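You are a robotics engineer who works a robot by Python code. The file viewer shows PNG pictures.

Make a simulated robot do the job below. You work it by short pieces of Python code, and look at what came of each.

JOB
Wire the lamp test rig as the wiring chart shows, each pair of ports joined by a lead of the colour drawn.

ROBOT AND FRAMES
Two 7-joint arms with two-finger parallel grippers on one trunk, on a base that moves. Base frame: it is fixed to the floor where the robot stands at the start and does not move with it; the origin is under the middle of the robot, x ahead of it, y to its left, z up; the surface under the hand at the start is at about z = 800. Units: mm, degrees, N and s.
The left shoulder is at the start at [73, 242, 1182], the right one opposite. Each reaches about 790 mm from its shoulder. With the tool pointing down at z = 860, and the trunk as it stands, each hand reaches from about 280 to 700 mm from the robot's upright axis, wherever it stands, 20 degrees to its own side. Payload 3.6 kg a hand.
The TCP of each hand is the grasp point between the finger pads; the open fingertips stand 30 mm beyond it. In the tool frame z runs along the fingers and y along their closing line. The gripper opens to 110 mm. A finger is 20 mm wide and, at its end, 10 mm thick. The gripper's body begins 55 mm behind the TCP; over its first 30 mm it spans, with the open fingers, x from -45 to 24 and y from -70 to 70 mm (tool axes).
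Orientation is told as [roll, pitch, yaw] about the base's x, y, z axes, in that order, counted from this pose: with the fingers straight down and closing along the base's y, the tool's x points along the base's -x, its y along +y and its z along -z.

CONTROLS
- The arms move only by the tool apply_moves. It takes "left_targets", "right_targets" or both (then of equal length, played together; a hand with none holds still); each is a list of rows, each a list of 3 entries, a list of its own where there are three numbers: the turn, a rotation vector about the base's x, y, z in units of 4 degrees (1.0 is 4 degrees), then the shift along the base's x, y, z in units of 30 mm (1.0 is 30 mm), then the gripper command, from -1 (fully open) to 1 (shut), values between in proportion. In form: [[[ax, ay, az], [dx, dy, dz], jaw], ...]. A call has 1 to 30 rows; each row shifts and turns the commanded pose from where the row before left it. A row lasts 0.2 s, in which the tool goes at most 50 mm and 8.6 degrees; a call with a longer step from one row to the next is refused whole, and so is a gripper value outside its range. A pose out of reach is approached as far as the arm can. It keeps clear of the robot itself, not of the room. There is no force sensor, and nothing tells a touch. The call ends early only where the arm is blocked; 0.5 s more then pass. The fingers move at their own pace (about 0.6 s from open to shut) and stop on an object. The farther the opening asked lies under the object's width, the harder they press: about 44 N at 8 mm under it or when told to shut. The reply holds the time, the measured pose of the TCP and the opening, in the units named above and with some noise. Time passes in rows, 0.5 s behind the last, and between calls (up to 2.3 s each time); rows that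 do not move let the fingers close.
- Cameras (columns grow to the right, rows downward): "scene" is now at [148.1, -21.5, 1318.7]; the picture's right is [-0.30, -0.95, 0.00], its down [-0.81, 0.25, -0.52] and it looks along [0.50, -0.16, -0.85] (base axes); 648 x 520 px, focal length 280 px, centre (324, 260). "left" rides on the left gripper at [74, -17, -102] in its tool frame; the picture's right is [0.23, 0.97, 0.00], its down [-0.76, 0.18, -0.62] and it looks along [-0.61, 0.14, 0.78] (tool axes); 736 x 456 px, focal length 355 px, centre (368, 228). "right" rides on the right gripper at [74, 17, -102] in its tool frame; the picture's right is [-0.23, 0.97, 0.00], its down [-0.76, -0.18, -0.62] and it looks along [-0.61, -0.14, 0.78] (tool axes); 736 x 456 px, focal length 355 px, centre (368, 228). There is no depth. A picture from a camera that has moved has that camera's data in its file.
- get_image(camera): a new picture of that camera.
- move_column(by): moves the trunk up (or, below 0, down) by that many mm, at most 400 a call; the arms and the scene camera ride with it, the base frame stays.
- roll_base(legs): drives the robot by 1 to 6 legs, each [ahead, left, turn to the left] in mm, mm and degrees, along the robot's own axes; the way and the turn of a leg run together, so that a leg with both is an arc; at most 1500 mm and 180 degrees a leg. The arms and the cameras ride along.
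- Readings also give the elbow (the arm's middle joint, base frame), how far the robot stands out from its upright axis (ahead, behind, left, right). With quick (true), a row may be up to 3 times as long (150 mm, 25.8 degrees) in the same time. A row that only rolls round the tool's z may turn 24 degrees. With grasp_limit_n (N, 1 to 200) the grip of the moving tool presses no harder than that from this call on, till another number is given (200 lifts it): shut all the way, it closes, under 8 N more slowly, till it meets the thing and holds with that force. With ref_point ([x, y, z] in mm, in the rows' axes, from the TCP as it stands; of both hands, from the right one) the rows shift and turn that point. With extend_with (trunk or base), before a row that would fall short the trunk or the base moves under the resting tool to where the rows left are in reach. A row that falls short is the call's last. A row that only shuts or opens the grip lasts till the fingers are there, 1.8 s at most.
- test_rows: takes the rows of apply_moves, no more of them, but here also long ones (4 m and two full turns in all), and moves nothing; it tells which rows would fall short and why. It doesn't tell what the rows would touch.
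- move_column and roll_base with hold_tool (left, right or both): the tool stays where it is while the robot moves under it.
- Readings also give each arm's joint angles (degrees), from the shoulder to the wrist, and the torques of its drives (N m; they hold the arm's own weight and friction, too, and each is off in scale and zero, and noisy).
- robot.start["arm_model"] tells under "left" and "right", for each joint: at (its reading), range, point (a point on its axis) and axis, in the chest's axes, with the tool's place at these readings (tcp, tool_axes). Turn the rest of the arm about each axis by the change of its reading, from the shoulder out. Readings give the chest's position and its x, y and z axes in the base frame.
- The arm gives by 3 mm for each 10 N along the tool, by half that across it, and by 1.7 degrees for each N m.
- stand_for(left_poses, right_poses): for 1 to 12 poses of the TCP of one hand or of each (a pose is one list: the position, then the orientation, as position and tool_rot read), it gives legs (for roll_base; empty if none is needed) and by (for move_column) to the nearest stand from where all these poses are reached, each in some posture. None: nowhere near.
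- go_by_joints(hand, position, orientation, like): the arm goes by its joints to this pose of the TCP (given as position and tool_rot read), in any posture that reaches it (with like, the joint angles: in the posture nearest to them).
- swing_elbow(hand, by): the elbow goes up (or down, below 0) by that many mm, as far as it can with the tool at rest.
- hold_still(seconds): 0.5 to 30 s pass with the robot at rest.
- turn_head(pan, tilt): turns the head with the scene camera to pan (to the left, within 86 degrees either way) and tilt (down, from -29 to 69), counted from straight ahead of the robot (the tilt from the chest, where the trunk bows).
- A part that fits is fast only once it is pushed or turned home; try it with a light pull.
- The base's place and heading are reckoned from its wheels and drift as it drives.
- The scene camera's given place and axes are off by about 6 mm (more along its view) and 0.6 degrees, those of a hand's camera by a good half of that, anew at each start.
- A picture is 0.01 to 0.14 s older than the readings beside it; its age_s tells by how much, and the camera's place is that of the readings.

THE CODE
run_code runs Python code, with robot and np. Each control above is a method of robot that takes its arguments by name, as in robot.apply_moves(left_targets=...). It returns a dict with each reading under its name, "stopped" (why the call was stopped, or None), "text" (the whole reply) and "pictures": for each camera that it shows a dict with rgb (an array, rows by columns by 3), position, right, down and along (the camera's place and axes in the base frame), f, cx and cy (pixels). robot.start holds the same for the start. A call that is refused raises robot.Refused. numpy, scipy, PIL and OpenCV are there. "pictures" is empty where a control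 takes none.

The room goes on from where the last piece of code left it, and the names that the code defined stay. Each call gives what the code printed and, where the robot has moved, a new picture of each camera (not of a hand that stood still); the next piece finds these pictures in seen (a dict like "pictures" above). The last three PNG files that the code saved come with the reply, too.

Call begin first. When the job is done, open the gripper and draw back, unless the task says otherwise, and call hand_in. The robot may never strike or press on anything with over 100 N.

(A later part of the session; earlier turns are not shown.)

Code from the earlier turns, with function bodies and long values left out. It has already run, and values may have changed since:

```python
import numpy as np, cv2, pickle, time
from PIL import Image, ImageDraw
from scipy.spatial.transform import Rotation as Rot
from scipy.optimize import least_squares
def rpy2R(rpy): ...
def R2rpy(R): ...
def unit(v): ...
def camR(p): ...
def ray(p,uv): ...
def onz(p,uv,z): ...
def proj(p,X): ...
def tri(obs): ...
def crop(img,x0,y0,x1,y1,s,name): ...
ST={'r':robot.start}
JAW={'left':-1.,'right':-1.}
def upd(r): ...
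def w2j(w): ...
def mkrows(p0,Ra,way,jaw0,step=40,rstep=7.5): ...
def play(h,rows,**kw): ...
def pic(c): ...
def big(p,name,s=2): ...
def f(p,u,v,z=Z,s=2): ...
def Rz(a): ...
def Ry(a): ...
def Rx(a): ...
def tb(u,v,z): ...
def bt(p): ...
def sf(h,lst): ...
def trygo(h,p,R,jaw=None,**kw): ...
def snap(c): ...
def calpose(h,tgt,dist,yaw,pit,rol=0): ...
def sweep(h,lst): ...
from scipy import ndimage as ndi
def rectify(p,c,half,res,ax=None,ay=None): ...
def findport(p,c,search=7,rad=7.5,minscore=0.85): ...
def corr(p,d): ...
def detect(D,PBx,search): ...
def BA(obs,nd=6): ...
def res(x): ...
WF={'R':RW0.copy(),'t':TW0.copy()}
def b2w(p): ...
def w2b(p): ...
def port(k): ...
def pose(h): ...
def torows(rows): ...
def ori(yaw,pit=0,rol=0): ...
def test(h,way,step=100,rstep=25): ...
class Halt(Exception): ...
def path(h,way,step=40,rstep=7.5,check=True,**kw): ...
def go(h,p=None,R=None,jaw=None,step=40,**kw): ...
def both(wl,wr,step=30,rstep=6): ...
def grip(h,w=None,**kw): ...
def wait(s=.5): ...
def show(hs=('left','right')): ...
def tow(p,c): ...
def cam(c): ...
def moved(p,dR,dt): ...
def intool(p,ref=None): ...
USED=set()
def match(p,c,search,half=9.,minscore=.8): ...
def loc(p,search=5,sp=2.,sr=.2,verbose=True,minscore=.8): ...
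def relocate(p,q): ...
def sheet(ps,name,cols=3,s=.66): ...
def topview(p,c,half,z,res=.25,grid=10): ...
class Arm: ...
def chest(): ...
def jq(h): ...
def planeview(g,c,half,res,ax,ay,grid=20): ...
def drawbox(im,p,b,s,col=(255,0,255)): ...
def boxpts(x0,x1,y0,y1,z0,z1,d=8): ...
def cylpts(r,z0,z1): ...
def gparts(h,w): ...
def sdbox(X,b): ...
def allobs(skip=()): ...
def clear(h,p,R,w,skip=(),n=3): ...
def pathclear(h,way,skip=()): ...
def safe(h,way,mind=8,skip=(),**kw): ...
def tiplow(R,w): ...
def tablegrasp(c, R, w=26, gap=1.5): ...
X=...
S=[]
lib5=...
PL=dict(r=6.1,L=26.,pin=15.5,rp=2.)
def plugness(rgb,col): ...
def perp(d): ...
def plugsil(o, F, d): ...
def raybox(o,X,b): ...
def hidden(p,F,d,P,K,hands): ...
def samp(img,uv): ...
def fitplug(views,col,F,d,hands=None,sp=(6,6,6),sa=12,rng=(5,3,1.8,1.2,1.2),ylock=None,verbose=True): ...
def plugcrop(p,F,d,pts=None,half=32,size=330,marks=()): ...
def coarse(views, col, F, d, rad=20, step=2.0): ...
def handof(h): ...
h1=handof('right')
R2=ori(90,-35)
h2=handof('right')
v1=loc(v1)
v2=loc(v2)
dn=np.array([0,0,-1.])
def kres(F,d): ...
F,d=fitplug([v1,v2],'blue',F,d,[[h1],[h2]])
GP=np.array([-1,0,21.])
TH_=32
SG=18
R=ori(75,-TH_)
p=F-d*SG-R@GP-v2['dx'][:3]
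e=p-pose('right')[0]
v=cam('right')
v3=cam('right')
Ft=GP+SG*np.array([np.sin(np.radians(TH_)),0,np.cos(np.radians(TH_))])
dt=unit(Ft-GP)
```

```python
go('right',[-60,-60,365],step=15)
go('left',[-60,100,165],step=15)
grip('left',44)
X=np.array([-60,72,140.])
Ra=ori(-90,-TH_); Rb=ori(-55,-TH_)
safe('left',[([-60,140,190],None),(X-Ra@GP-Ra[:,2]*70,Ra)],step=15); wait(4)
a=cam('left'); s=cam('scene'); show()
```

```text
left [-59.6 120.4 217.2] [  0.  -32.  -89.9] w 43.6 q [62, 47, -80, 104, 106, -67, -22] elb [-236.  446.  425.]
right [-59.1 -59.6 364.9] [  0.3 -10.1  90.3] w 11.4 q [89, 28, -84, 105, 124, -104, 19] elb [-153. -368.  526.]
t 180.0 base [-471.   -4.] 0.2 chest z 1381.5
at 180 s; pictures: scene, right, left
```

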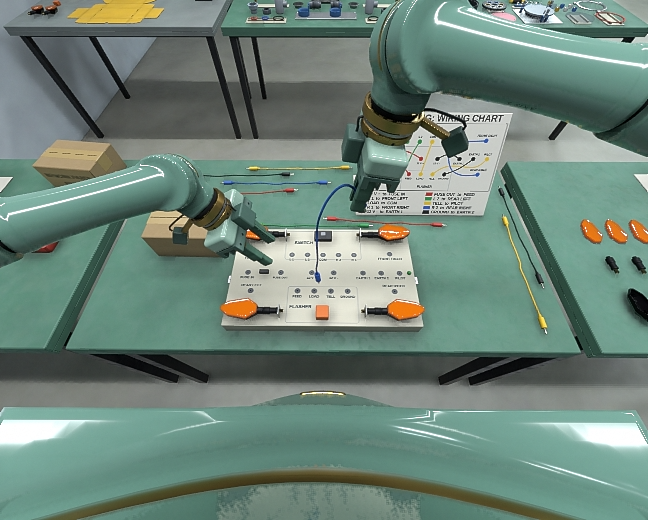

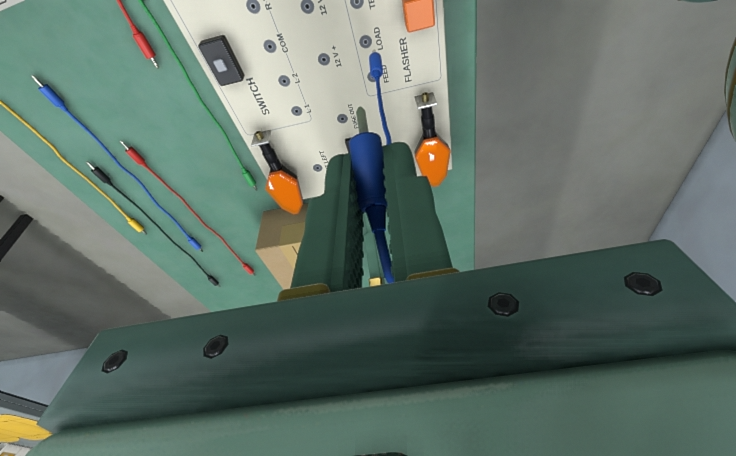

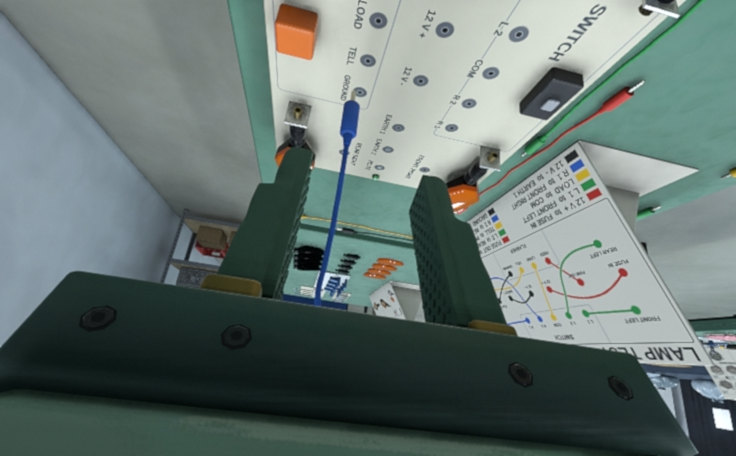

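```python
lib6=r'''
dn=np.array([0,0,-1.]); GP=np.array([-1,0,21.]); TH_=32; SG=18
HELD={}
def other(h): return 'left' if h=='right' else 'right'
def sgn(h): return -1 if h=='left' else 1
def settle(h,p,R,tol=.5,n=2):
    for i in range(n):
        e=np.linalg.norm(pose(h)[0]-p); er=np.degrees(Rot.from_matrix(pose(h)[1]@R.T).magnitude())
        if e<tol and er<.4: break
        go(h,p,R,check=False)
def airlook(h,col,X,yaws=(55,90),w=44,t=2.,mind=8):
    vs=[];hs=[]
    for i,y in enumerate(yaws):
        R=ori(sgn(h)*y,-TH_); safe(h,[(X-R@GP-R[:,2]*70,R,w2j(w))],mind=mind); wait(t if i==0 else .5)
        vs.append(loc(cam(h))); hs.append([handof(h)])
    F=coarse(vs,col,X+13*dn,dn,rad=24)
    F,d=fitplug(vs,col,F,dn,hs)
    return F,d,vs
def airgrab(h,col,F,d,vs,yaw=90):
    R=ori(sgn(h)*yaw,-TH_); ax=np.cross(dn,d); R=Rot.from_rotvec(ax).as_matrix()@R
    p=F-d*SG-R@GP-vs[-1]['dx'][:3]
    safe(h,[(p-R[:,2]*50,R),(p,R,None,12)]); settle(h,p,R,1.,1)
    v=cam(h); w=grip(h); v3=cam(h)
    dt=np.array([np.sin(np.radians(TH_)),0,np.cos(np.radians(TH_))]); Ft=GP+SG*dt
    print('width',w)
    Ft,dt=fitplug([intool(v3)],col,Ft,dt,[[(np.zeros(3),np.eye(3),w)]],sp=(1.5,1,1.5),sa=2,rng=(4,2.5,1.5,1.2))
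    HELD[h]=dict(col=col,F=Ft,d=dt)
    return [plugcrop(intool(x),Ft,dt) for x in (v,v3)]
'''
open('lib6.py','w').write(lib6); exec(lib6)
dt=np.array([np.sin(np.radians(TH_)),0,np.cos(np.radians(TH_))]); Ft=GP+SG*dt
Ft,dt=fitplug([intool(v3)],'blue',Ft,dt,[[(np.zeros(3),np.eye(3),11.4)]],sp=(1.5,1,1.5),sa=2,rng=(4,2.5,1.5,1.2)); HELD['right']=dict(col='blue',F=Ft,d=dt)
X,e=tri([(tow(seen['left'],'left'),(350,119)),(tow(seen['right'],'right'),(375,66)),(tow(seen['scene'],'scene'),(318,275))]); print(X,e)
F,d,vs=airlook('left','blue',X)
ims=[plugcrop(v,F,d) for v in vs]
ims+=airgrab('left','blue',F,d,vs)
sheet(ims,'a.png',4,1); show()
```

```text
plug F [10.88  0.14 35.49] d [0.59 0.01 0.81] n [[3, 10, 3, 11, 1]] med 0.13 sd [0.66 0.19 1.68 0.35 1.13]
[-63.    10.85  95.7 ] [2.45, 1.77, 3.75]
loc left n 33 med px 0.03 d [ 0.67  0.8  -0.65 -0.01 -0.02  0.14] sd [0.2  0.14 0.16]
loc left n 22 med px 0.03 d [-0.48  0.86  0.21 -0.03  0.06  0.05] sd [0.29 0.18 0.22]
coarse [-2.  2.  0.] score 1.00
plug F [-64.1    9.71  79.7 ] d [-0.03 -0.08 -1.  ] n [[24, 8, 6, 11, 1], [24, 8, 6, 11, 1]] med 0.11 sd [0.08 0.16 0.13 0.52 0.3 ]
width 10.9
plug F [ 8.9   0.44 36.45] d [ 0.54 -0.    0.84] n [[1, 10, 3, 11, 1]] med 0.18 sd [0.58 0.17 1.3  0.33 0.92]
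left [-62.5  22.6 113.3] [ -2.2 -36.2 -88.9] w 10.9 q [53, 28, -84, 86, 97, -54, -28] elb [-217.  358.  358.]
right [-59.1 -59.6 364.9] [  0.3 -10.1  90.3] w 11.4 q [89, 28, -84, 105, 124, -104, 19] elb [-153. -368.  526.]
t 188.7 base [-471.   -4.] 0.2 chest z 1381.5
at 189 s; pictures: scene, left, a.png
```

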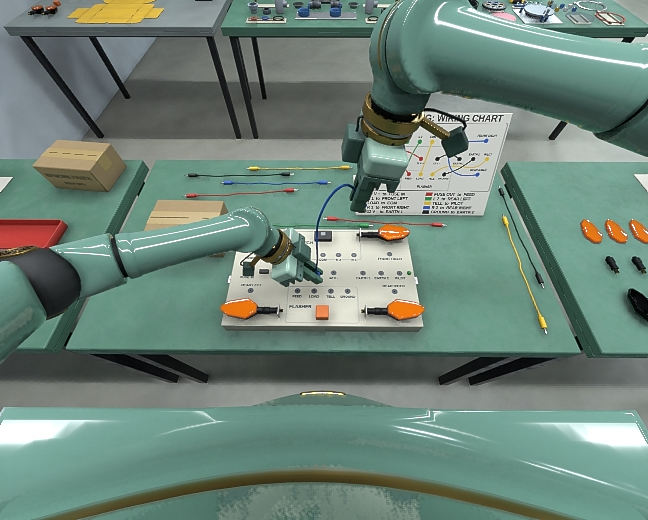

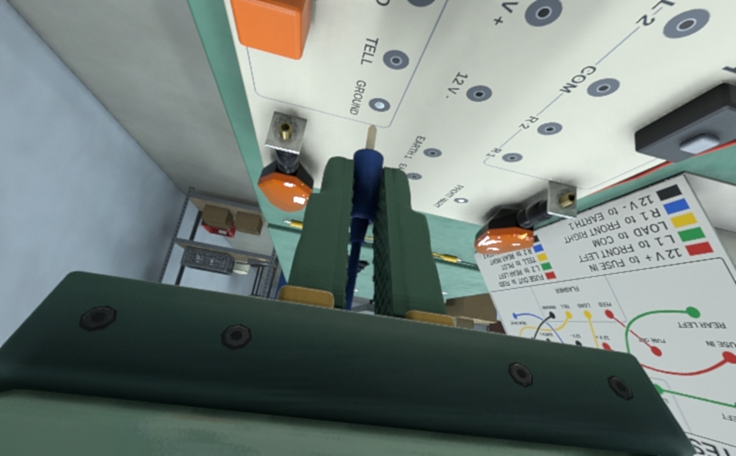

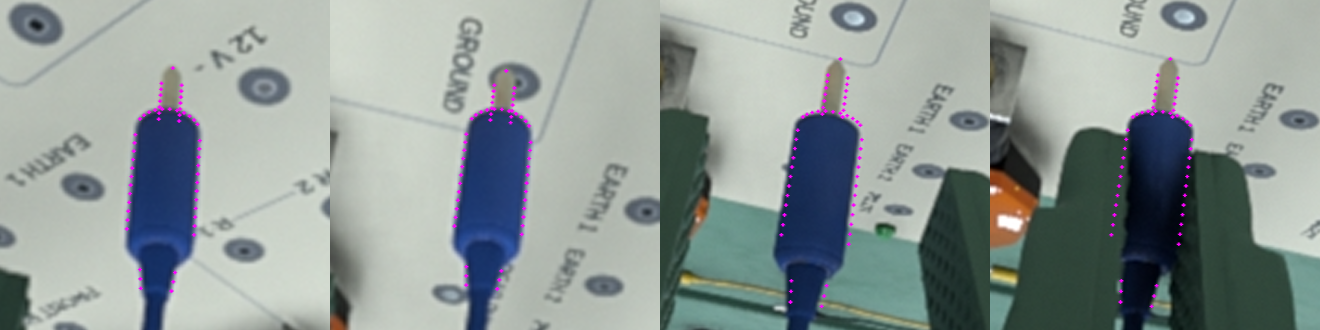

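```python
lib7=r'''
def plugpose(h,F,yaw,tilt=None):
    H=HELD[h]; R=ori(yaw,-TH_); d=R@H['d']; ax=np.cross(d,dn); s=np.linalg.norm(ax)
    if s>1e-9: R=Rot.from_rotvec(ax/s*np.arcsin(s)).as_matrix()@R
    if tilt is not None: R=tilt@R
    return np.array(F,float)-R@H['F'],R
def plugnow(h,v=None):
    p,R=pose(h) if v is None else (v['tp'],v['tR']); return p+R@HELD[h]['F'],R@HELD[h]['d']
def handgap():
    from scipy.spatial import cKDTree
    X=[np.vstack(list(gparts(h,ST['r'][h+'_width']).values()))@pose(h)[1].T+pose(h)[0] for h in('left','right')]
    return cKDTree(X[0]).query(X[1])[0].min()
def crossfit(which=None,pairs=None,sp=(2.5,1,2.5),sa=4):
    if pairs is None:
        wait(); pairs=[{h:loc(cam(h)) for h in('left','right')}]
    ims=[]
    for h in which or list(HELD):
        vs=[];hs=[]
        for V in pairs:
            ref=V[h]; hh=[((V[k]['tp']-ref['tp'])@ref['tR'],ref['tR'].T@V[k]['tR'],ST['r'][k+'_width']) for k in V]
            for k in (h,other(h)): vs.append(intool(V[k],ref)); hs.append(hh)
        H=HELD[h]; F,d=fitplug(vs,H['col'],H['F'],H['d'],hs,sp=sp,sa=sa,rng=(4,2.5,1.5,1.2,1.2))
        print(h,'tip',F+d*PL['pin'],'theta %.1f'%np.degrees(np.arctan2(d[0],d[2])))
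        H['F'],H['d']=F,d; ims+=[plugcrop(v,F,d) for v in vs]
    crossfit.pairs=pairs
    return ims
'''
open('lib7.py','w').write(lib7); exec(lib7)
pl=plugpose('left',[20,45,65],-50); pr=plugpose('right',[20,-45,65],50)
print(pathclear('left',[pl]),pathclear('right',[pr]))
both([([-40,80,130],ori(-75,-32)),pl],[([-30,-90,230],ori(70,-25)),pr],step=20,rstep=5)
print(handgap()); show()
sheet(crossfit(),'a.png',4,1)
```

```text
(63.5, 'finger', 'flasher') (60.0, '', '')
50.32085578578557
left [ 12.4  53.5 102.2] [  0.5 -32.7 -50.4] w 10.9 q [51, 27, -82, 84, 62, -51, 25] elb [-218.  354.  349.]
right [ 11.  -55.  100.2] [ -0.9 -35.8  50. ] w 11.4 q [45, 26, -75, 85, 56, -51, 24] elb [-239. -359.  328.]
t 192.4 base [-471.   -4.] 0.2 chest z 1380.5
loc left n 28 med px 0.03 d [ 1.28  0.39 -0.56 -0.   -0.1   0.1 ] sd [0.13 0.06 0.11]
loc right n 21 med px 0.03 d [ 0.8   0.19  1.87  0.03 -0.04  0.08] sd [0.17 0.08 0.14]
plug F [12.7   0.35 30.78] d [ 0.57 -0.    0.82] n [[3, 10, 3, 11, 1], [1, 12, 3, 6, 1]] med 0.18 sd [0.07 0.08 0.11 0.3  0.39]
right tip [21.87  0.31 44.13] theta 34.5
plug F [ 9.28  0.42 35.44] d [ 0.52 -0.    0.85] n [[1, 10, 3, 11, 1], [5, 12, 3, 11, 1]] med 0.17 sd [0.08 0.08 0.09 0.39 0.37]
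left tip [17.77  0.36 49.23] theta 31.6
at 193 s; pictures: scene, right, left, a.png
```

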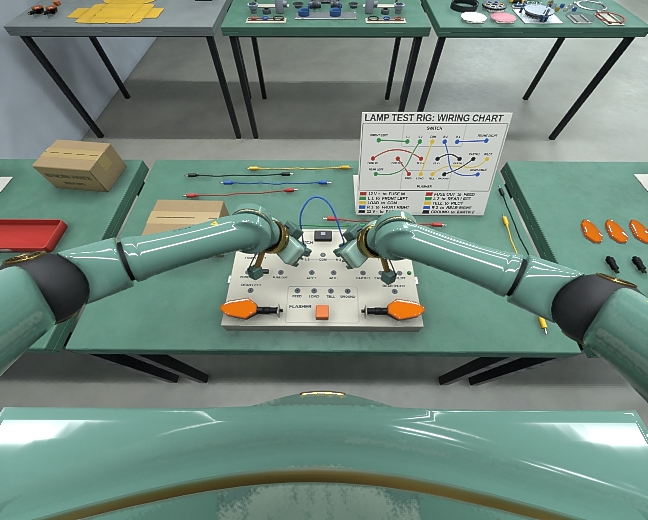

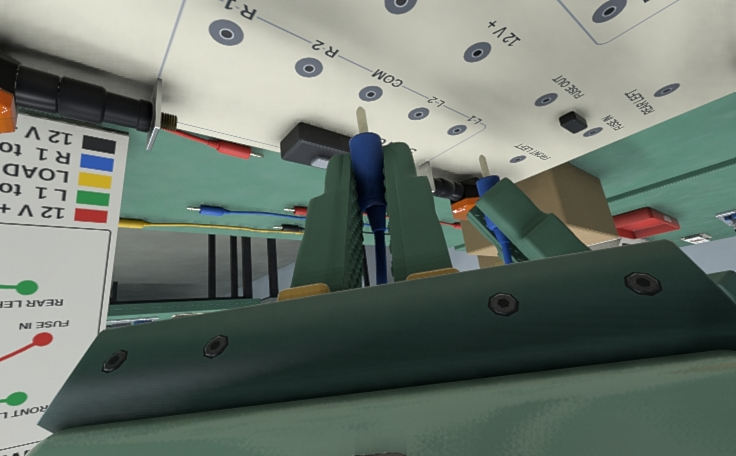

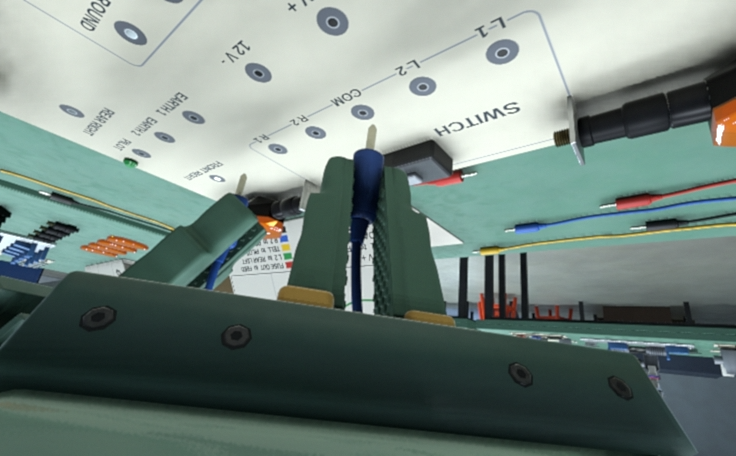

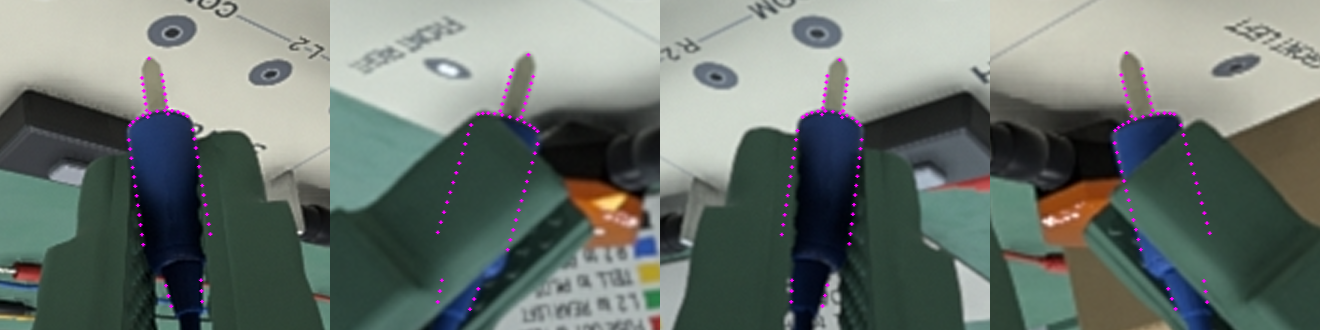

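```python
lib8=r'''
def shift(h,d,R=None,n=1):
    rv=np.zeros(3) if R is None else Rot.from_matrix(R).as_rotvec(degrees=True)
    r=upd(robot.apply_moves(**{h+'_targets':torows([[rv/4/n,np.array(d,float)/30/n,JAW[h]]]*n)}))
    if r['stopped']: print('STOPPED',r['stopped'])
    return r
def tipnow(h,verbose=False,**kw):
    v=loc(cam(h),verbose=verbose,**kw); F,d=plugnow(h,v); return F+d*PL['pin'],d,v
def align(h,k,z,tol=.25,n=5):
    T=port(k)+[0,0,z]
    for i in range(n):
        t,d,v=tipnow(h); e=T-t
        print(' align',k,'err',e,'tilt',np.degrees(d[:2]),'n',v['n'],'sd',v['sd'])
        if v['n']<3: raise Halt('no localisation')
        if np.hypot(*e[:2])<tol and abs(e[2])<1.: break
        if i<n-1: shift(h,e); wait()
    return v
def rebase(h='left'):
    p=cam(h); q=loc(p,search=12,sp=10,sr=1)
    if q['n']>=5: relocate(p,q)
    return q
def baseto(x,y,a=0.):
    bx,by,ba=ST['r']['robot x, y, heading']; d=Rz(-ba)@(w2b([x,y,0])-[bx,by,0]); a0=Rot.from_matrix(WF['R']).as_euler('xyz',degrees=True)[2]
    da=(a+a0-ba+180)%360-180
    legs=[[float(d[0]),float(d[1]),0.]] if np.hypot(*d[:2])>3 else []
    if abs(da)>.7: legs.append([0.,0.,float(da)])
    if legs:
        r=upd(robot.roll_base(legs=legs))
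        if r['stopped']: raise Halt(r['stopped'])
'''
open('lib8.py','w').write(lib8); exec(lib8)
baseto(-465,-130); rebase(); show()
YL,YR=-50,55
pr=plugpose('right',port('FR')+[0,0,26],YR); pl=plugpose('left',port('R1')+[0,10,70],YL)
print(clear('right',*plugpose('right',port('FR'),YR),12),clear('left',*plugpose('left',port('R1'),YL),12))
both([pl],[(pr[0]+[0,0,30],pr[1])],step=15); safe('right',[pr],step=10); wait()
v=align('right','FR',5)
Image.fromarray(plugcrop(v,*plugnow('right',v),size=500,marks=[port('FR')])).save('a.png')
```

```text
loc left n 18 med px 0.03 d [ 1.96  1.23  0.73  0.02 -0.01  0.12] sd [0.19 0.1  0.15]
left [ 19.9 -67.9 100.8] [  0.5 -32.6 -50.1] w 10.9 q [51, 27, -82, 84, 62, -51, 25] elb [-213.  230.  348.]
right [  18.4 -177.8  100.5] [ -1.1 -35.7  50.3] w 11.4 q [45, 26, -75, 85, 56, -51, 24] elb [-224. -483.  328.]
t 194.9 base [-468. -130.] 0.5 chest z 1380.6
[(2.1, 'finger', 'rig'), (9.1, 'finger', 'lampFR'), (29.1, 'body', 'lampFR')] [(4.2, 'finger', 'rig'), (34.4, 'finger', 'stemFR'), (49.2, 'finger', 'table')]
 align FR err [-0.4  -1.12 -4.91] tilt [-0.06 -0.26] n 16 sd [0.11 0.09 0.12]
 align FR err [ 0.21 -0.1  -0.3 ] tilt [-0.06 -0.26] n 15 sd [0.1  0.09 0.11]
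at 199 s; pictures: scene, right, left, a.png
```

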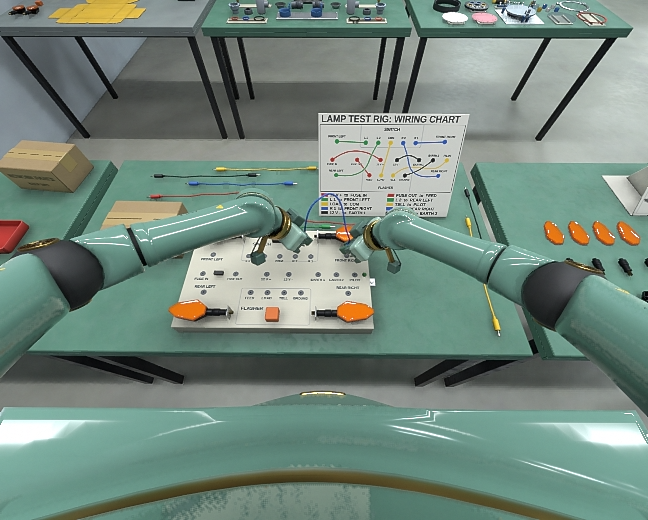

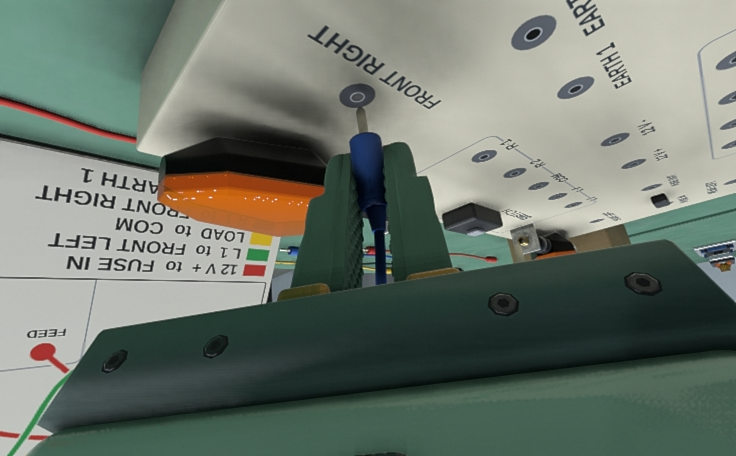

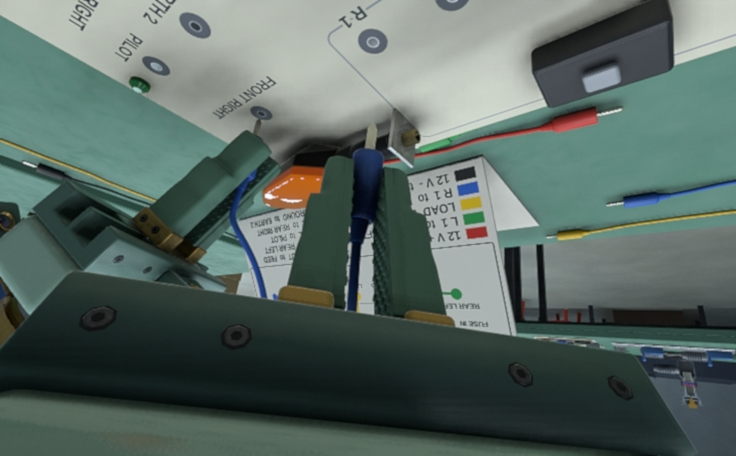

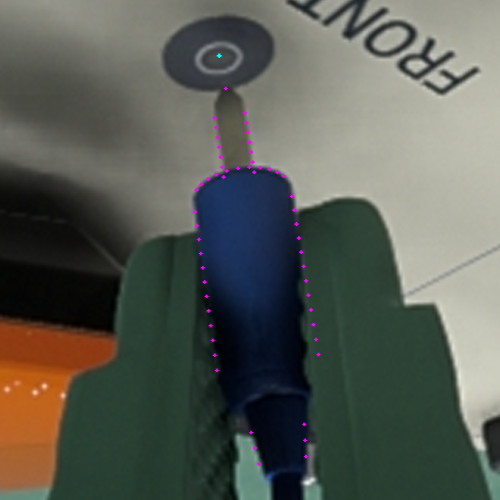

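```python
h='right';k='FR'; ims=[]
for dz in (4,4,4,4):
    t,d,v=tipnow(h); e=port(k)-t
    shift(h,[e[0]*.5,e[1]*.5,-dz],n=2); wait()
    t,d,v=tipnow(h); print(t-port(k),np.degrees(d[:2]),v['n'],pose(h)[0],ST['r'][h+'_joint torques'])
    ims.append(plugcrop(v,*plugnow(h,v),marks=[port(k)]))
    if dz and len(ims)==2 and t[2]>-1.5: break
sheet(ims,'a.png',4,1)
```

```text
[-0.69  0.29  2.03] [-0.05 -0.26] 15 [  59.6  -195.48   50.51] [16.08, 0.33, 4.45, 3.96, 0.06, 0.4, 0.02]
[-0.27  0.2  -2.76] [-0.07 -0.27] 15 [  58.36 -195.45   45.91] [16.21, -0.23, 4.34, 4.07, 0.08, 0.41, 0.01]
[ 0.12 -0.09 -5.44] [ 0.12 -0.23] 15 [  59.36 -195.33   43.21] [13.71, -0.16, 3.14, 3.59, 0.15, 0.04, 0.03]
[ 0.17 -0.08 -9.26] [ 0.12 -0.18] 15 [  58.53 -195.73   39.11] [13.89, 0.0, 3.08, 3.47, 0.07, -0.02, 0.02]
at 204 s; pictures: scene, right, a.png
```

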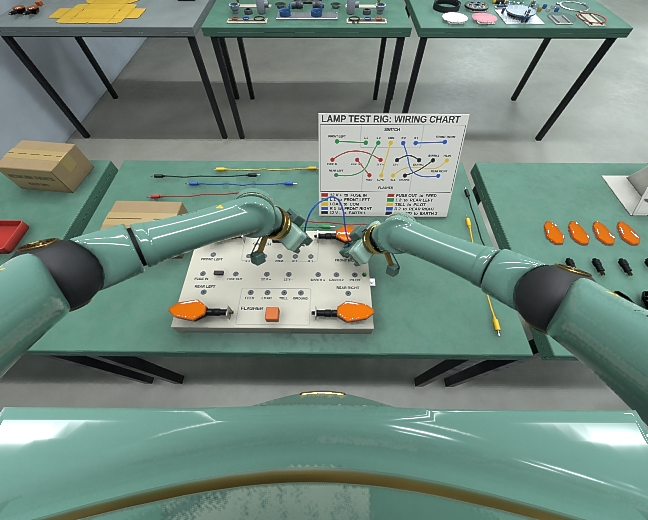

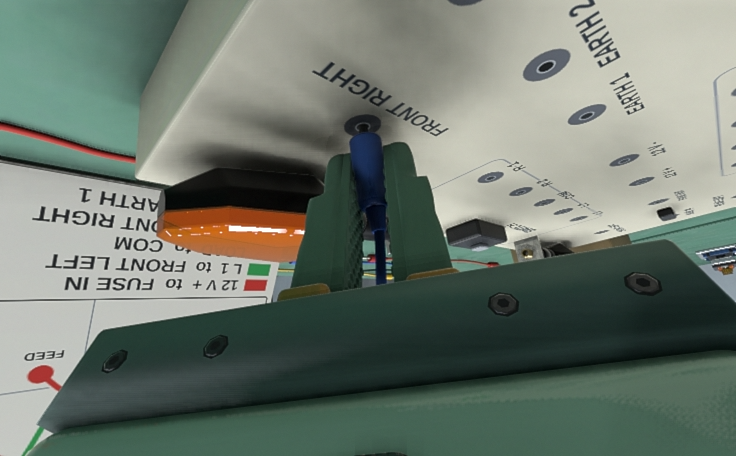

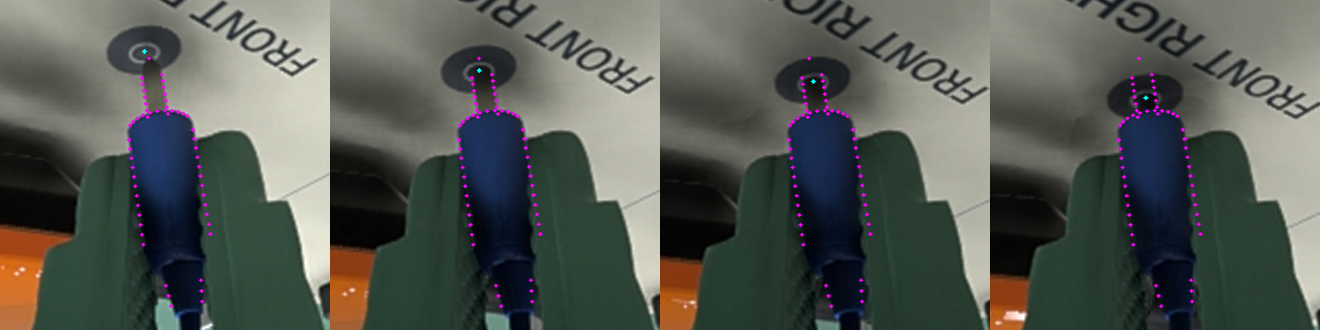

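```python
ims=[]
for dz in (4,3,2.5,2.5):
    shift(h,[0,0,-dz],n=2); wait()
    t,d,v=tipnow(h); print(t-port(k),np.degrees(d[:2]),v['n'],pose(h)[0],ST['r'][h+'_joint torques'])
    ims.append(plugcrop(v,*plugnow(h,v),marks=[port(k)]))
sheet(ims,'a.png',4,1)
```

```text
[  0.17  -0.07 -11.38] [ 0.17 -0.12] 15 [  58.39 -195.56   36.71] [11.65, 0.34, 1.89, 2.85, -0.04, -0.3, 0.05]
[  0.2    0.05 -13.85] [ 0.29 -0.22] 13 [  58.81 -195.16   35.81] [10.53, -1.08, 1.38, 3.13, 0.21, -0.36, 0.07]
[  0.2   -0.03 -16.27] [ 0.35 -0.14] 14 [  58.49 -196.46   33.51] [9.8, -0.54, 0.99, 2.64, 0.16, -0.61, 0.04]
[  0.2   -0.01 -16.3 ] [0.35 0.02] 14 [  58.51 -196.56   33.51] [8.1, 0.99, 0.08, 1.63, -0.03, -0.93, 0.03]
at 208 s; pictures: scene, right, a.png
```

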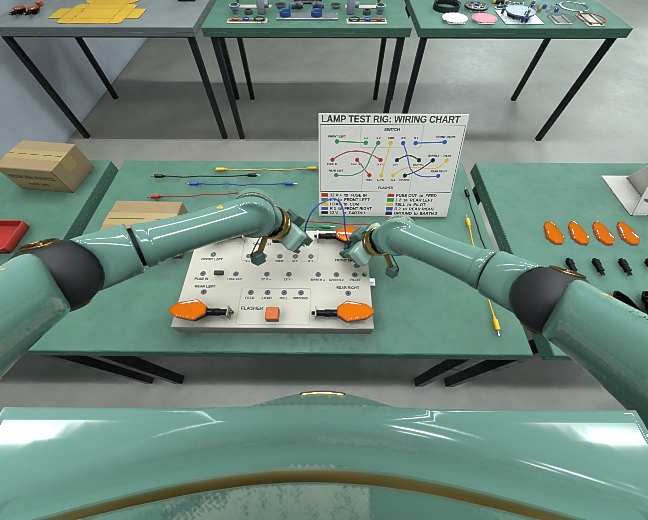

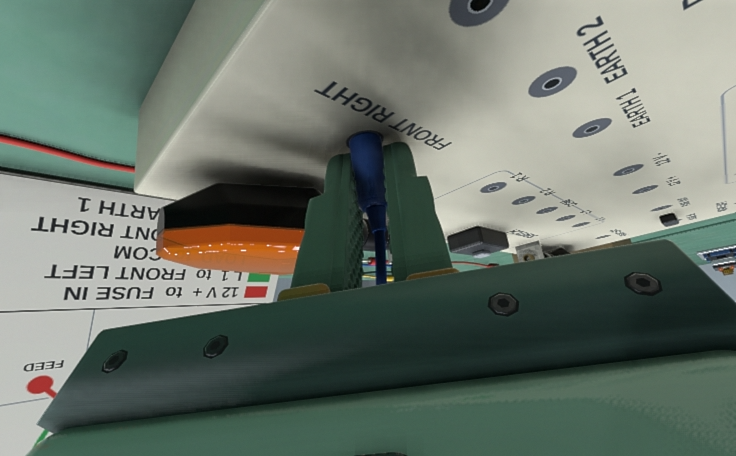

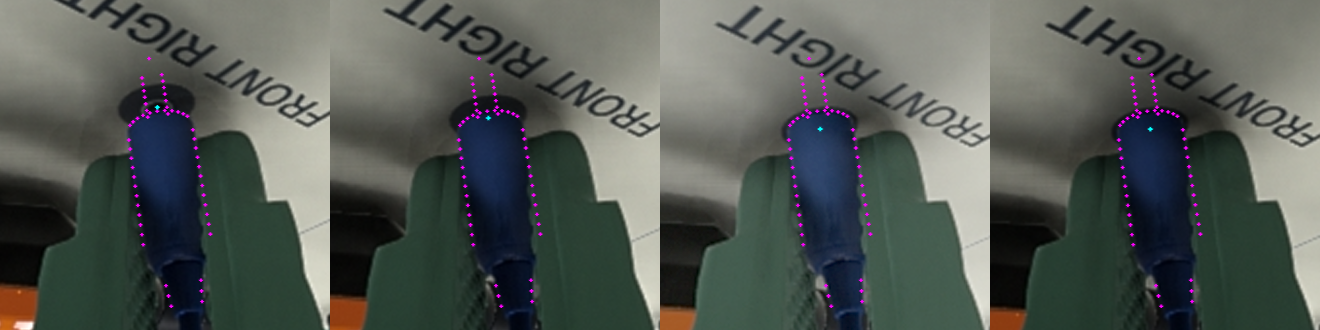

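```python
for dz in (4,2.5,1.5,-6,4.5):
    shift(h,[0,0,dz],n=2); wait()
    t,d,v=tipnow(h); print(dz,t-port(k),v['n'],pose(h)[0],ST['r'][h+'_joint torques'])
grip(h,28); wait(); print(pose(h)[0]); v1=loc(cam(h))
p,R=pose(h); go(h,p-R[:,2]*45,step=10); v2=loc(cam(h))
del HELD[h]; USED.add(k)
F,d=fitplug([v1,v2,loc(cam('left'))],'blue',port(k),dn,rng=(2,1.5,1.2))
sheet([plugcrop(x,F,d) for x in(v1,v2)],'a.png',4,1)
```

```text
4 [  0.17  -0.04 -16.29] 14 [  58.7  -196.52   33.51] [12.86, 0.18, 2.5, 2.74, 0.11, -0.29, -0.01]
2.5 [  0.17  -0.06 -16.29] 14 [  58.76 -196.3    33.51] [15.31, -0.15, 3.64, 4.58, 0.24, 0.2, 0.06]
1.5 [  0.15  -0.08 -16.27] 14 [  58.76 -196.3    33.61] [17.23, -1.52, 4.72, 4.88, 0.41, 0.56, -0.01]
-6 [  0.19  -0.04 -16.29] 14 [  58.68 -196.42   33.51] [11.35, -0.41, 1.69, 3.58, 0.12, -0.23, 0.08]
4.5 [  0.17  -0.06 -16.28] 14 [  58.66 -196.32   33.51] [15.79, -1.18, 4.01, 5.2, 0.51, 0.27, 0.02]
[  57.68 -196.53   34.01]
loc right n 14 med px 0.05 d [-0.1  -1.04 -0.26  0.02  0.05 -0.09] sd [0.06 0.09 0.08]
loc right n 19 med px 0.04 d [-0.41  0.12  0.2   0.   -0.03 -0.09] sd [0.11 0.1  0.12]
loc left n 7 med px 0.04 d [-0.41  0.45  0.76  0.02  0.03 -0.02] sd [0.33 0.17 0.32]
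plug F [  62.16 -189.91   -0.36] d [ 0.02  0.   -1.  ] n [[23, 1, 6, 11, 1], [23, 2, 6, 11, 1], [23, 0, 6, 11, 0]] med 0.22 sd [0.1  0.11 0.09 0.4  0.33]
at 216 s; pictures: scene, right, a.png
```

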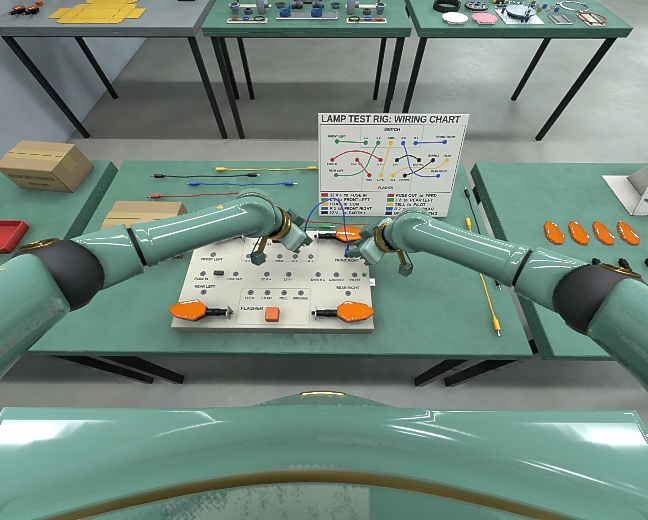

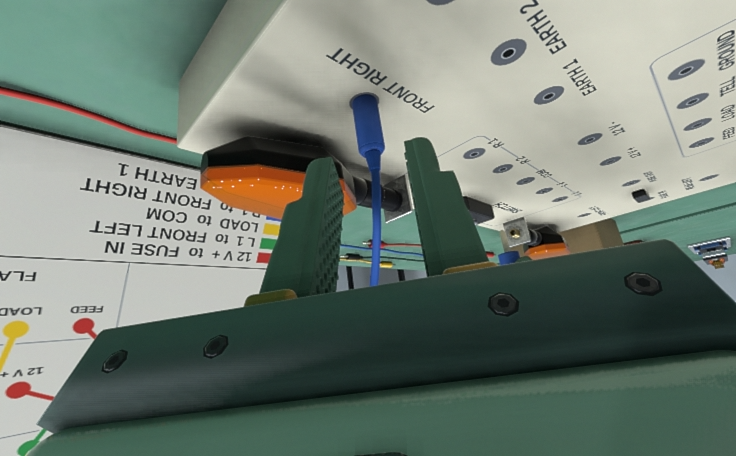

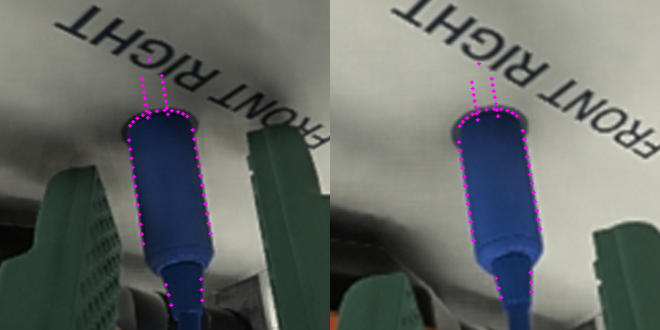

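```python
lib9=r'''
def slip(h,v):
    H=HELD[h]; w=ST['r'][h+'_width']; p=intool(v)
    a=plugcrop(p,H['F'],H['d']); return a
def hover(h,k,yaw,z0=45,mind=5):
    p,R=plugpose(h,port(k)+[0,0,PL['pin']+10],yaw)
    c=clear(h,*plugpose(h,port(k),yaw),30,skip=('rig','table')); print('clear at seat',c)
    if c[0][0]<2: raise Halt('clearance')
    safe(h,[(p+[0,0,z0],R,None,20),(p,R,None,10)],mind=mind); wait()
    v=align(h,k,3.5,tol=.35)
    return plugcrop(v,*plugnow(h,v),marks=[port(k)])
def press(h,k):
    ims=[]; t,d,v=tipnow(h); z=t[2]; cmd=z
    def step(dz,g=0.):
        nonlocal cmd,t,v
        e=(port(k)-t)*g; shift(h,[e[0],e[1],dz],n=2); wait(); cmd+=dz
        t,d,v=tipnow(h); print('  cmd %.1f'%cmd,'tip',t-port(k),'n',v['n'])
    step(-(z+3.2),.5); ims.append(plugcrop(v,*plugnow(h,v),marks=[port(k)]))
    if t[2]>-1.3 or np.hypot(*(t-port(k))[:2])>1.:
        step(5); sheet(ims,'a.png',4,1); raise Halt('pin did not enter')
    step(-6,.5); ims.append(plugcrop(v,*plugnow(h,v),marks=[port(k)]))
    if t[2]-cmd>4: 
        sheet(ims,'a.png',4,1); raise Halt('hard going')
    step(-(21.5+cmd)); zp=t[2]
    for i in range(3):
        step(-2.)
        if abs(t[2]-zp)<.25: break
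        zp=t[2]
    ims.append(plugcrop(v,*plugnow(h,v),marks=[port(k)])); zs=t[2]
    step(zs-cmd+1.); 
    step(-5); shift(h,[0,0,4],n=2)
    return ims
def release(h,k,w=28,back=45):
    col=HELD[h]['col']; grip(h,w); v1=loc(cam(h),verbose=False)
    p,R=pose(h); go(h,p-R[:,2]*back,step=10); v2=loc(cam(h),verbose=False)
    del HELD[h]; USED.add(k)
    F,d=fitplug([v1,v2],col,port(k),dn,sp=(.2,.2,3),sa=1,rng=(2,1.5,1.2))
    return [plugcrop(v2,port(k),dn)]
'''
open('lib9.py','w').write(lib9); exec(lib9)
p,R=pose('right'); safe('right',[(p-R[:,2]*50+[-20,-20,10],R)])
ims=[hover('left','R1',YL)]
ims+=press('left','R1')
sheet(ims,'a.png',4,1)
```

```text
clear at seat [(30.9, 'finger', 'stemFR'), (45.0, 'finger', 'switch'), (61.0, 'cam', 'flasher')]
 align R1 err [ 1.02  1.   -5.44] tilt [ 0.09 -0.12] n 17 sd [0.1  0.06 0.09]
 align R1 err [ 0.36 -0.85 -0.44] tilt [ 0.1 -0.1] n 17 sd [0.09 0.06 0.09]
 align R1 err [ 0.66  0.28 -0.39] tilt [-0.44 -0.11] n 16 sd [0.1  0.06 0.09]
 align R1 err [-0.73  0.29  0.03] tilt [-0.41 -0.11] n 16 sd [0.1  0.06 0.09]
 align R1 err [ 0.3  -0.    0.16] tilt [-0.41 -0.12] n 16 sd [0.1  0.06 0.09]
  cmd -3.2 tip [-0.02  0.23 -3.4 ] n 16
  cmd -9.2 tip [ 0.14  0.05 -8.25] n 15
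  cmd -21.5 tip [  0.19   0.   -16.22] n 14
  cmd -23.5 tip [  0.19  -0.   -16.22] n 14
  cmd -15.2 tip [  0.17   0.06 -16.22] n 14
  cmd -20.2 tip [  0.2    0.03 -16.22] n 14
at 231 s; pictures: scene, right, left, a.png
```

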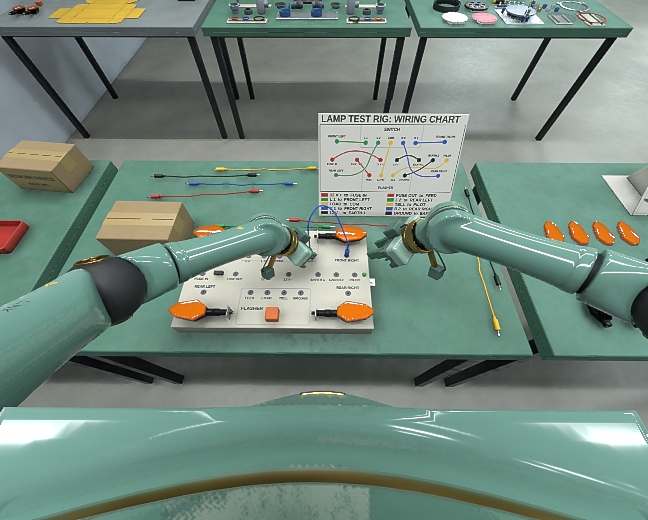

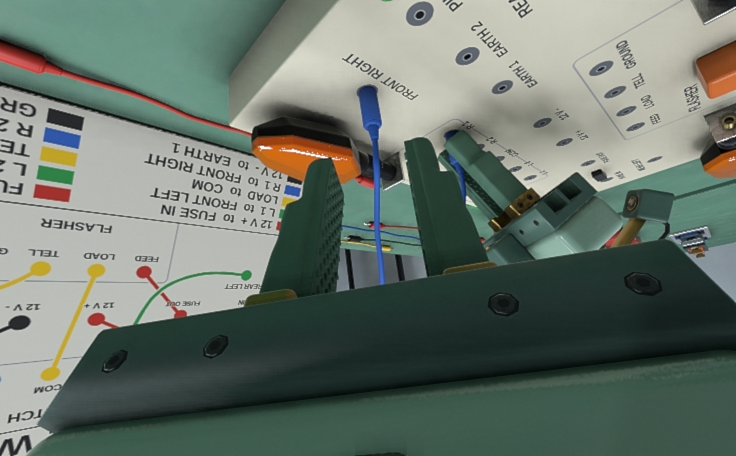

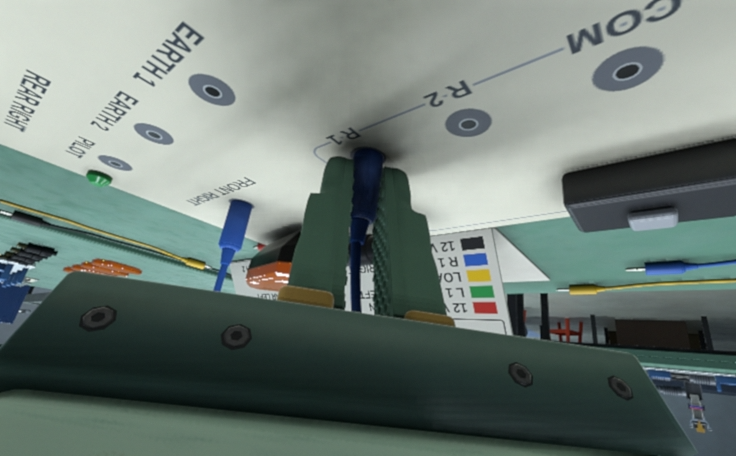

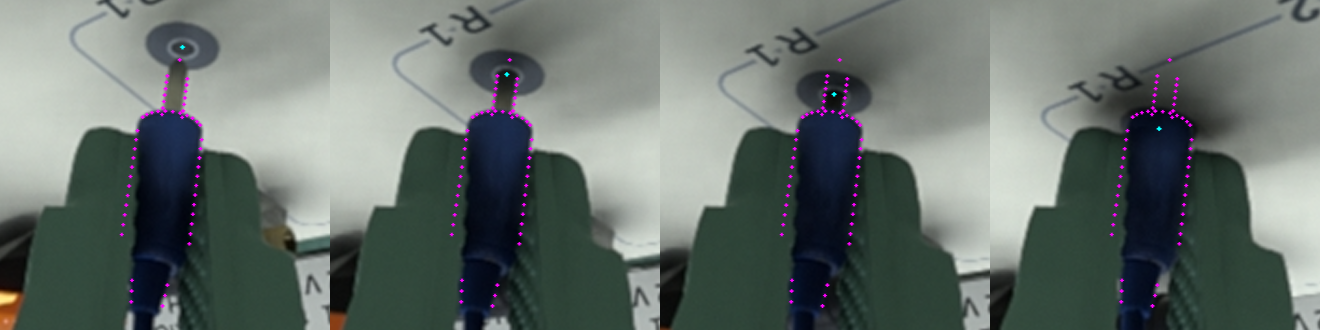

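```python
ims=release('left','R1')
p,R=pose('left'); safe('left',[(p-R[:,2]*60,R),([-80,150,230],ori(-60,-25))])
safe('right',[([-20,-400,160],ori(70,-25))])
wait(1); show()
a=loc(cam('left')); b=loc(cam('right'))
sheet([a['rgb'][::-1,::-1],b['rgb'][::-1,::-1]],'a.png',2,1)
```

```text
plug F [ 58.05 -87.87  -0.64] d [ 0.01 -0.01 -1.  ] n [[24, 1, 6, 11, 1], [24, 1, 6, 11, 0]] med 0.12 sd [0.16 0.16 0.18 0.58 0.59]
left [-78.4 150.6 229.4] [ -0.1 -25.  -60. ] w 27.9 q [59, 72, -78, 118, 96, -62, 0] elb [-329.  405.  470.]
right [ -16.4 -400.6  160.1] [  0.3 -25.   69.9] w 28.2 q [54, 58, -76, 94, 103, -62, -24] elb [-280. -621.  426.]
t 237.8 base [-468. -130.] 0.5 chest z 1380.1
loc left n 32 med px 0.03 d [-0.41 -0.38  0.45  0.06 -0.1  -0.04] sd [0.32 0.24 0.25]
loc right n 8 med px 0.03 d [-1.11  0.13  0.2   0.1   0.07 -0.03] sd [0.72 0.72 0.81]
at 238 s; pictures: scene, right, left, a.png
```

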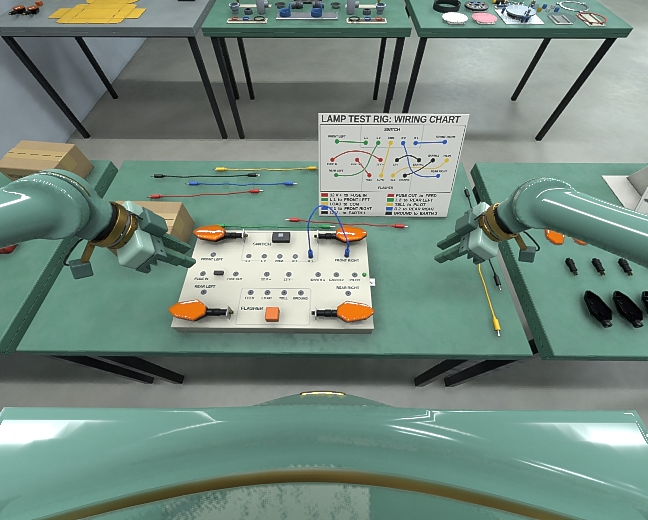

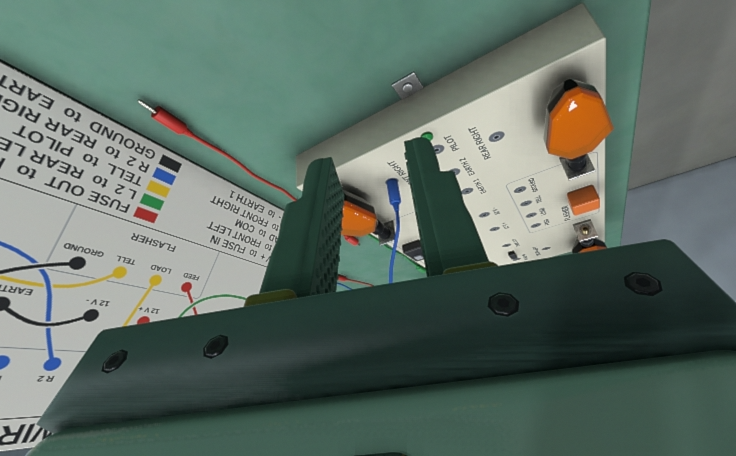

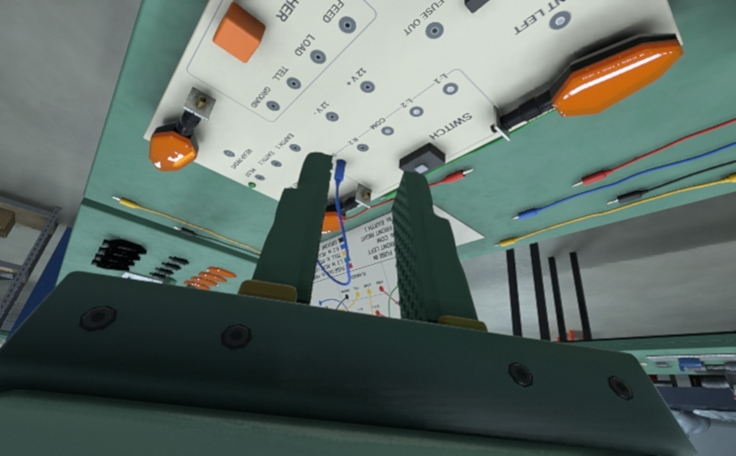

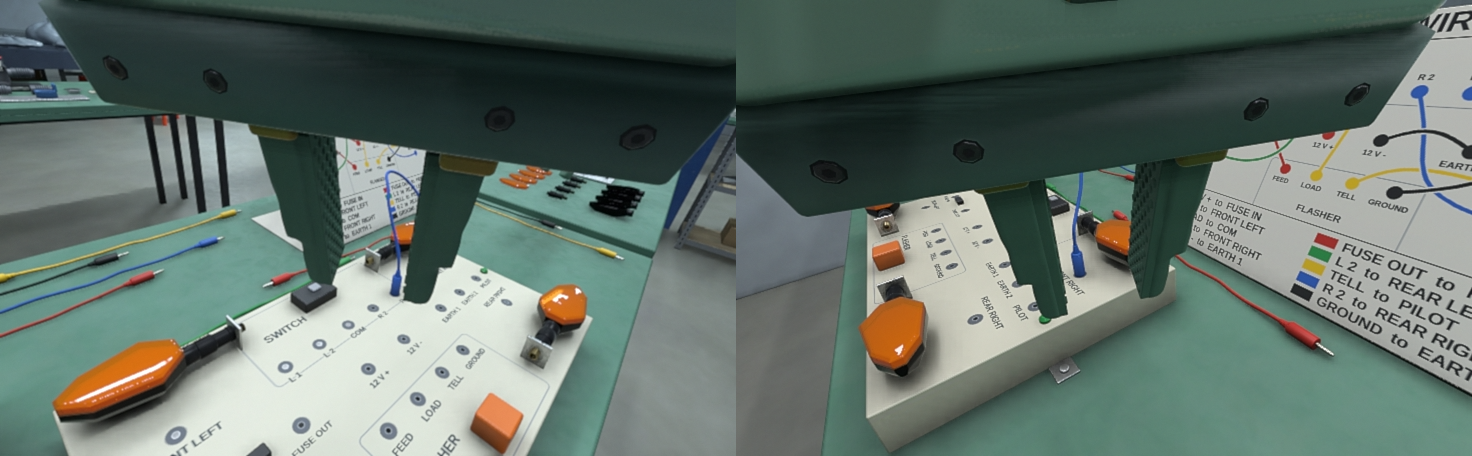

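```python
DONE=[('blue','R1','FR')]
baseto(-600,-130)
safe('left',[([-130,130,260],ori(-30,-15))]); safe('right',[([-130,-390,260],ori(30,-15))])
CH=[]
def rec():
    r=ST['r']; x,y,a=r['robot x, y, heading']; c=Rz(-a)@(np.array(r['chest position'])-[x,y,0]); t=np.degrees(np.arcsin(-r['chest axes'][0][2])); CH.append((c[2],c[0],t)); print(CH[-1],r['stopped'])
rec()
for by in (-100,-100,-60,-60,-60):
    upd(robot.move_column(by=by,hold_tool='both')); rec()
show()
S=cam('scene')
upd(robot.move_column(by=200,hold_tool='both')); rec(); show()
```

```text
(np.float64(1380.3), np.float64(10.960294388551125), np.float64(1.719131320877811)) None
(np.float64(1283.7), np.float64(27.25543876243119), np.float64(4.306968087040974)) None
(np.float64(1183.0), np.float64(54.47607842821851), np.float64(8.754441364940382)) None
(np.float64(1121.7), np.float64(77.3269305100955), np.float64(12.28062624482994)) None
(np.float64(1059.1), np.float64(104.15221730054144), np.float64(16.606674357670695)) None
(np.float64(1023.8), np.float64(119.51407654367019), np.float64(19.21415826662227)) None
left [-129.   128.3  261.3] [  0.1 -15.  -29.9] w 27.9 q [153, 56, -92, 108, 164, -127, 71] elb [-319.  358.  310.]
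right [-130.9 -386.5  259.3] [ -0.1 -14.8  30. ] w 28.2 q [162, 58, -101, 110, 164, -122, 67] elb [-334. -618.  319.]
t 252.0 base [-598. -132.] 0.9 chest z 1023.8
(np.float64(1221.4), np.float64(43.04575848079868), np.float64(6.8286227165078985)) None
left [-127.3  129.5  259.2] [  0.1 -14.9 -29.9] w 27.9 q [113, 59, -97, 114, 123, -96, 53] elb [-364.  367.  423.]
right [-130.6 -388.   258. ] [ -0.1 -14.7  30. ] w 28.2 q [123, 61, -108, 116, 123, -90, 51] elb [-368. -628.  443.]
t 255.6 base [-598. -132.] 0.9 chest z 1221.4
at 256 s; pictures: scene, right, left
```

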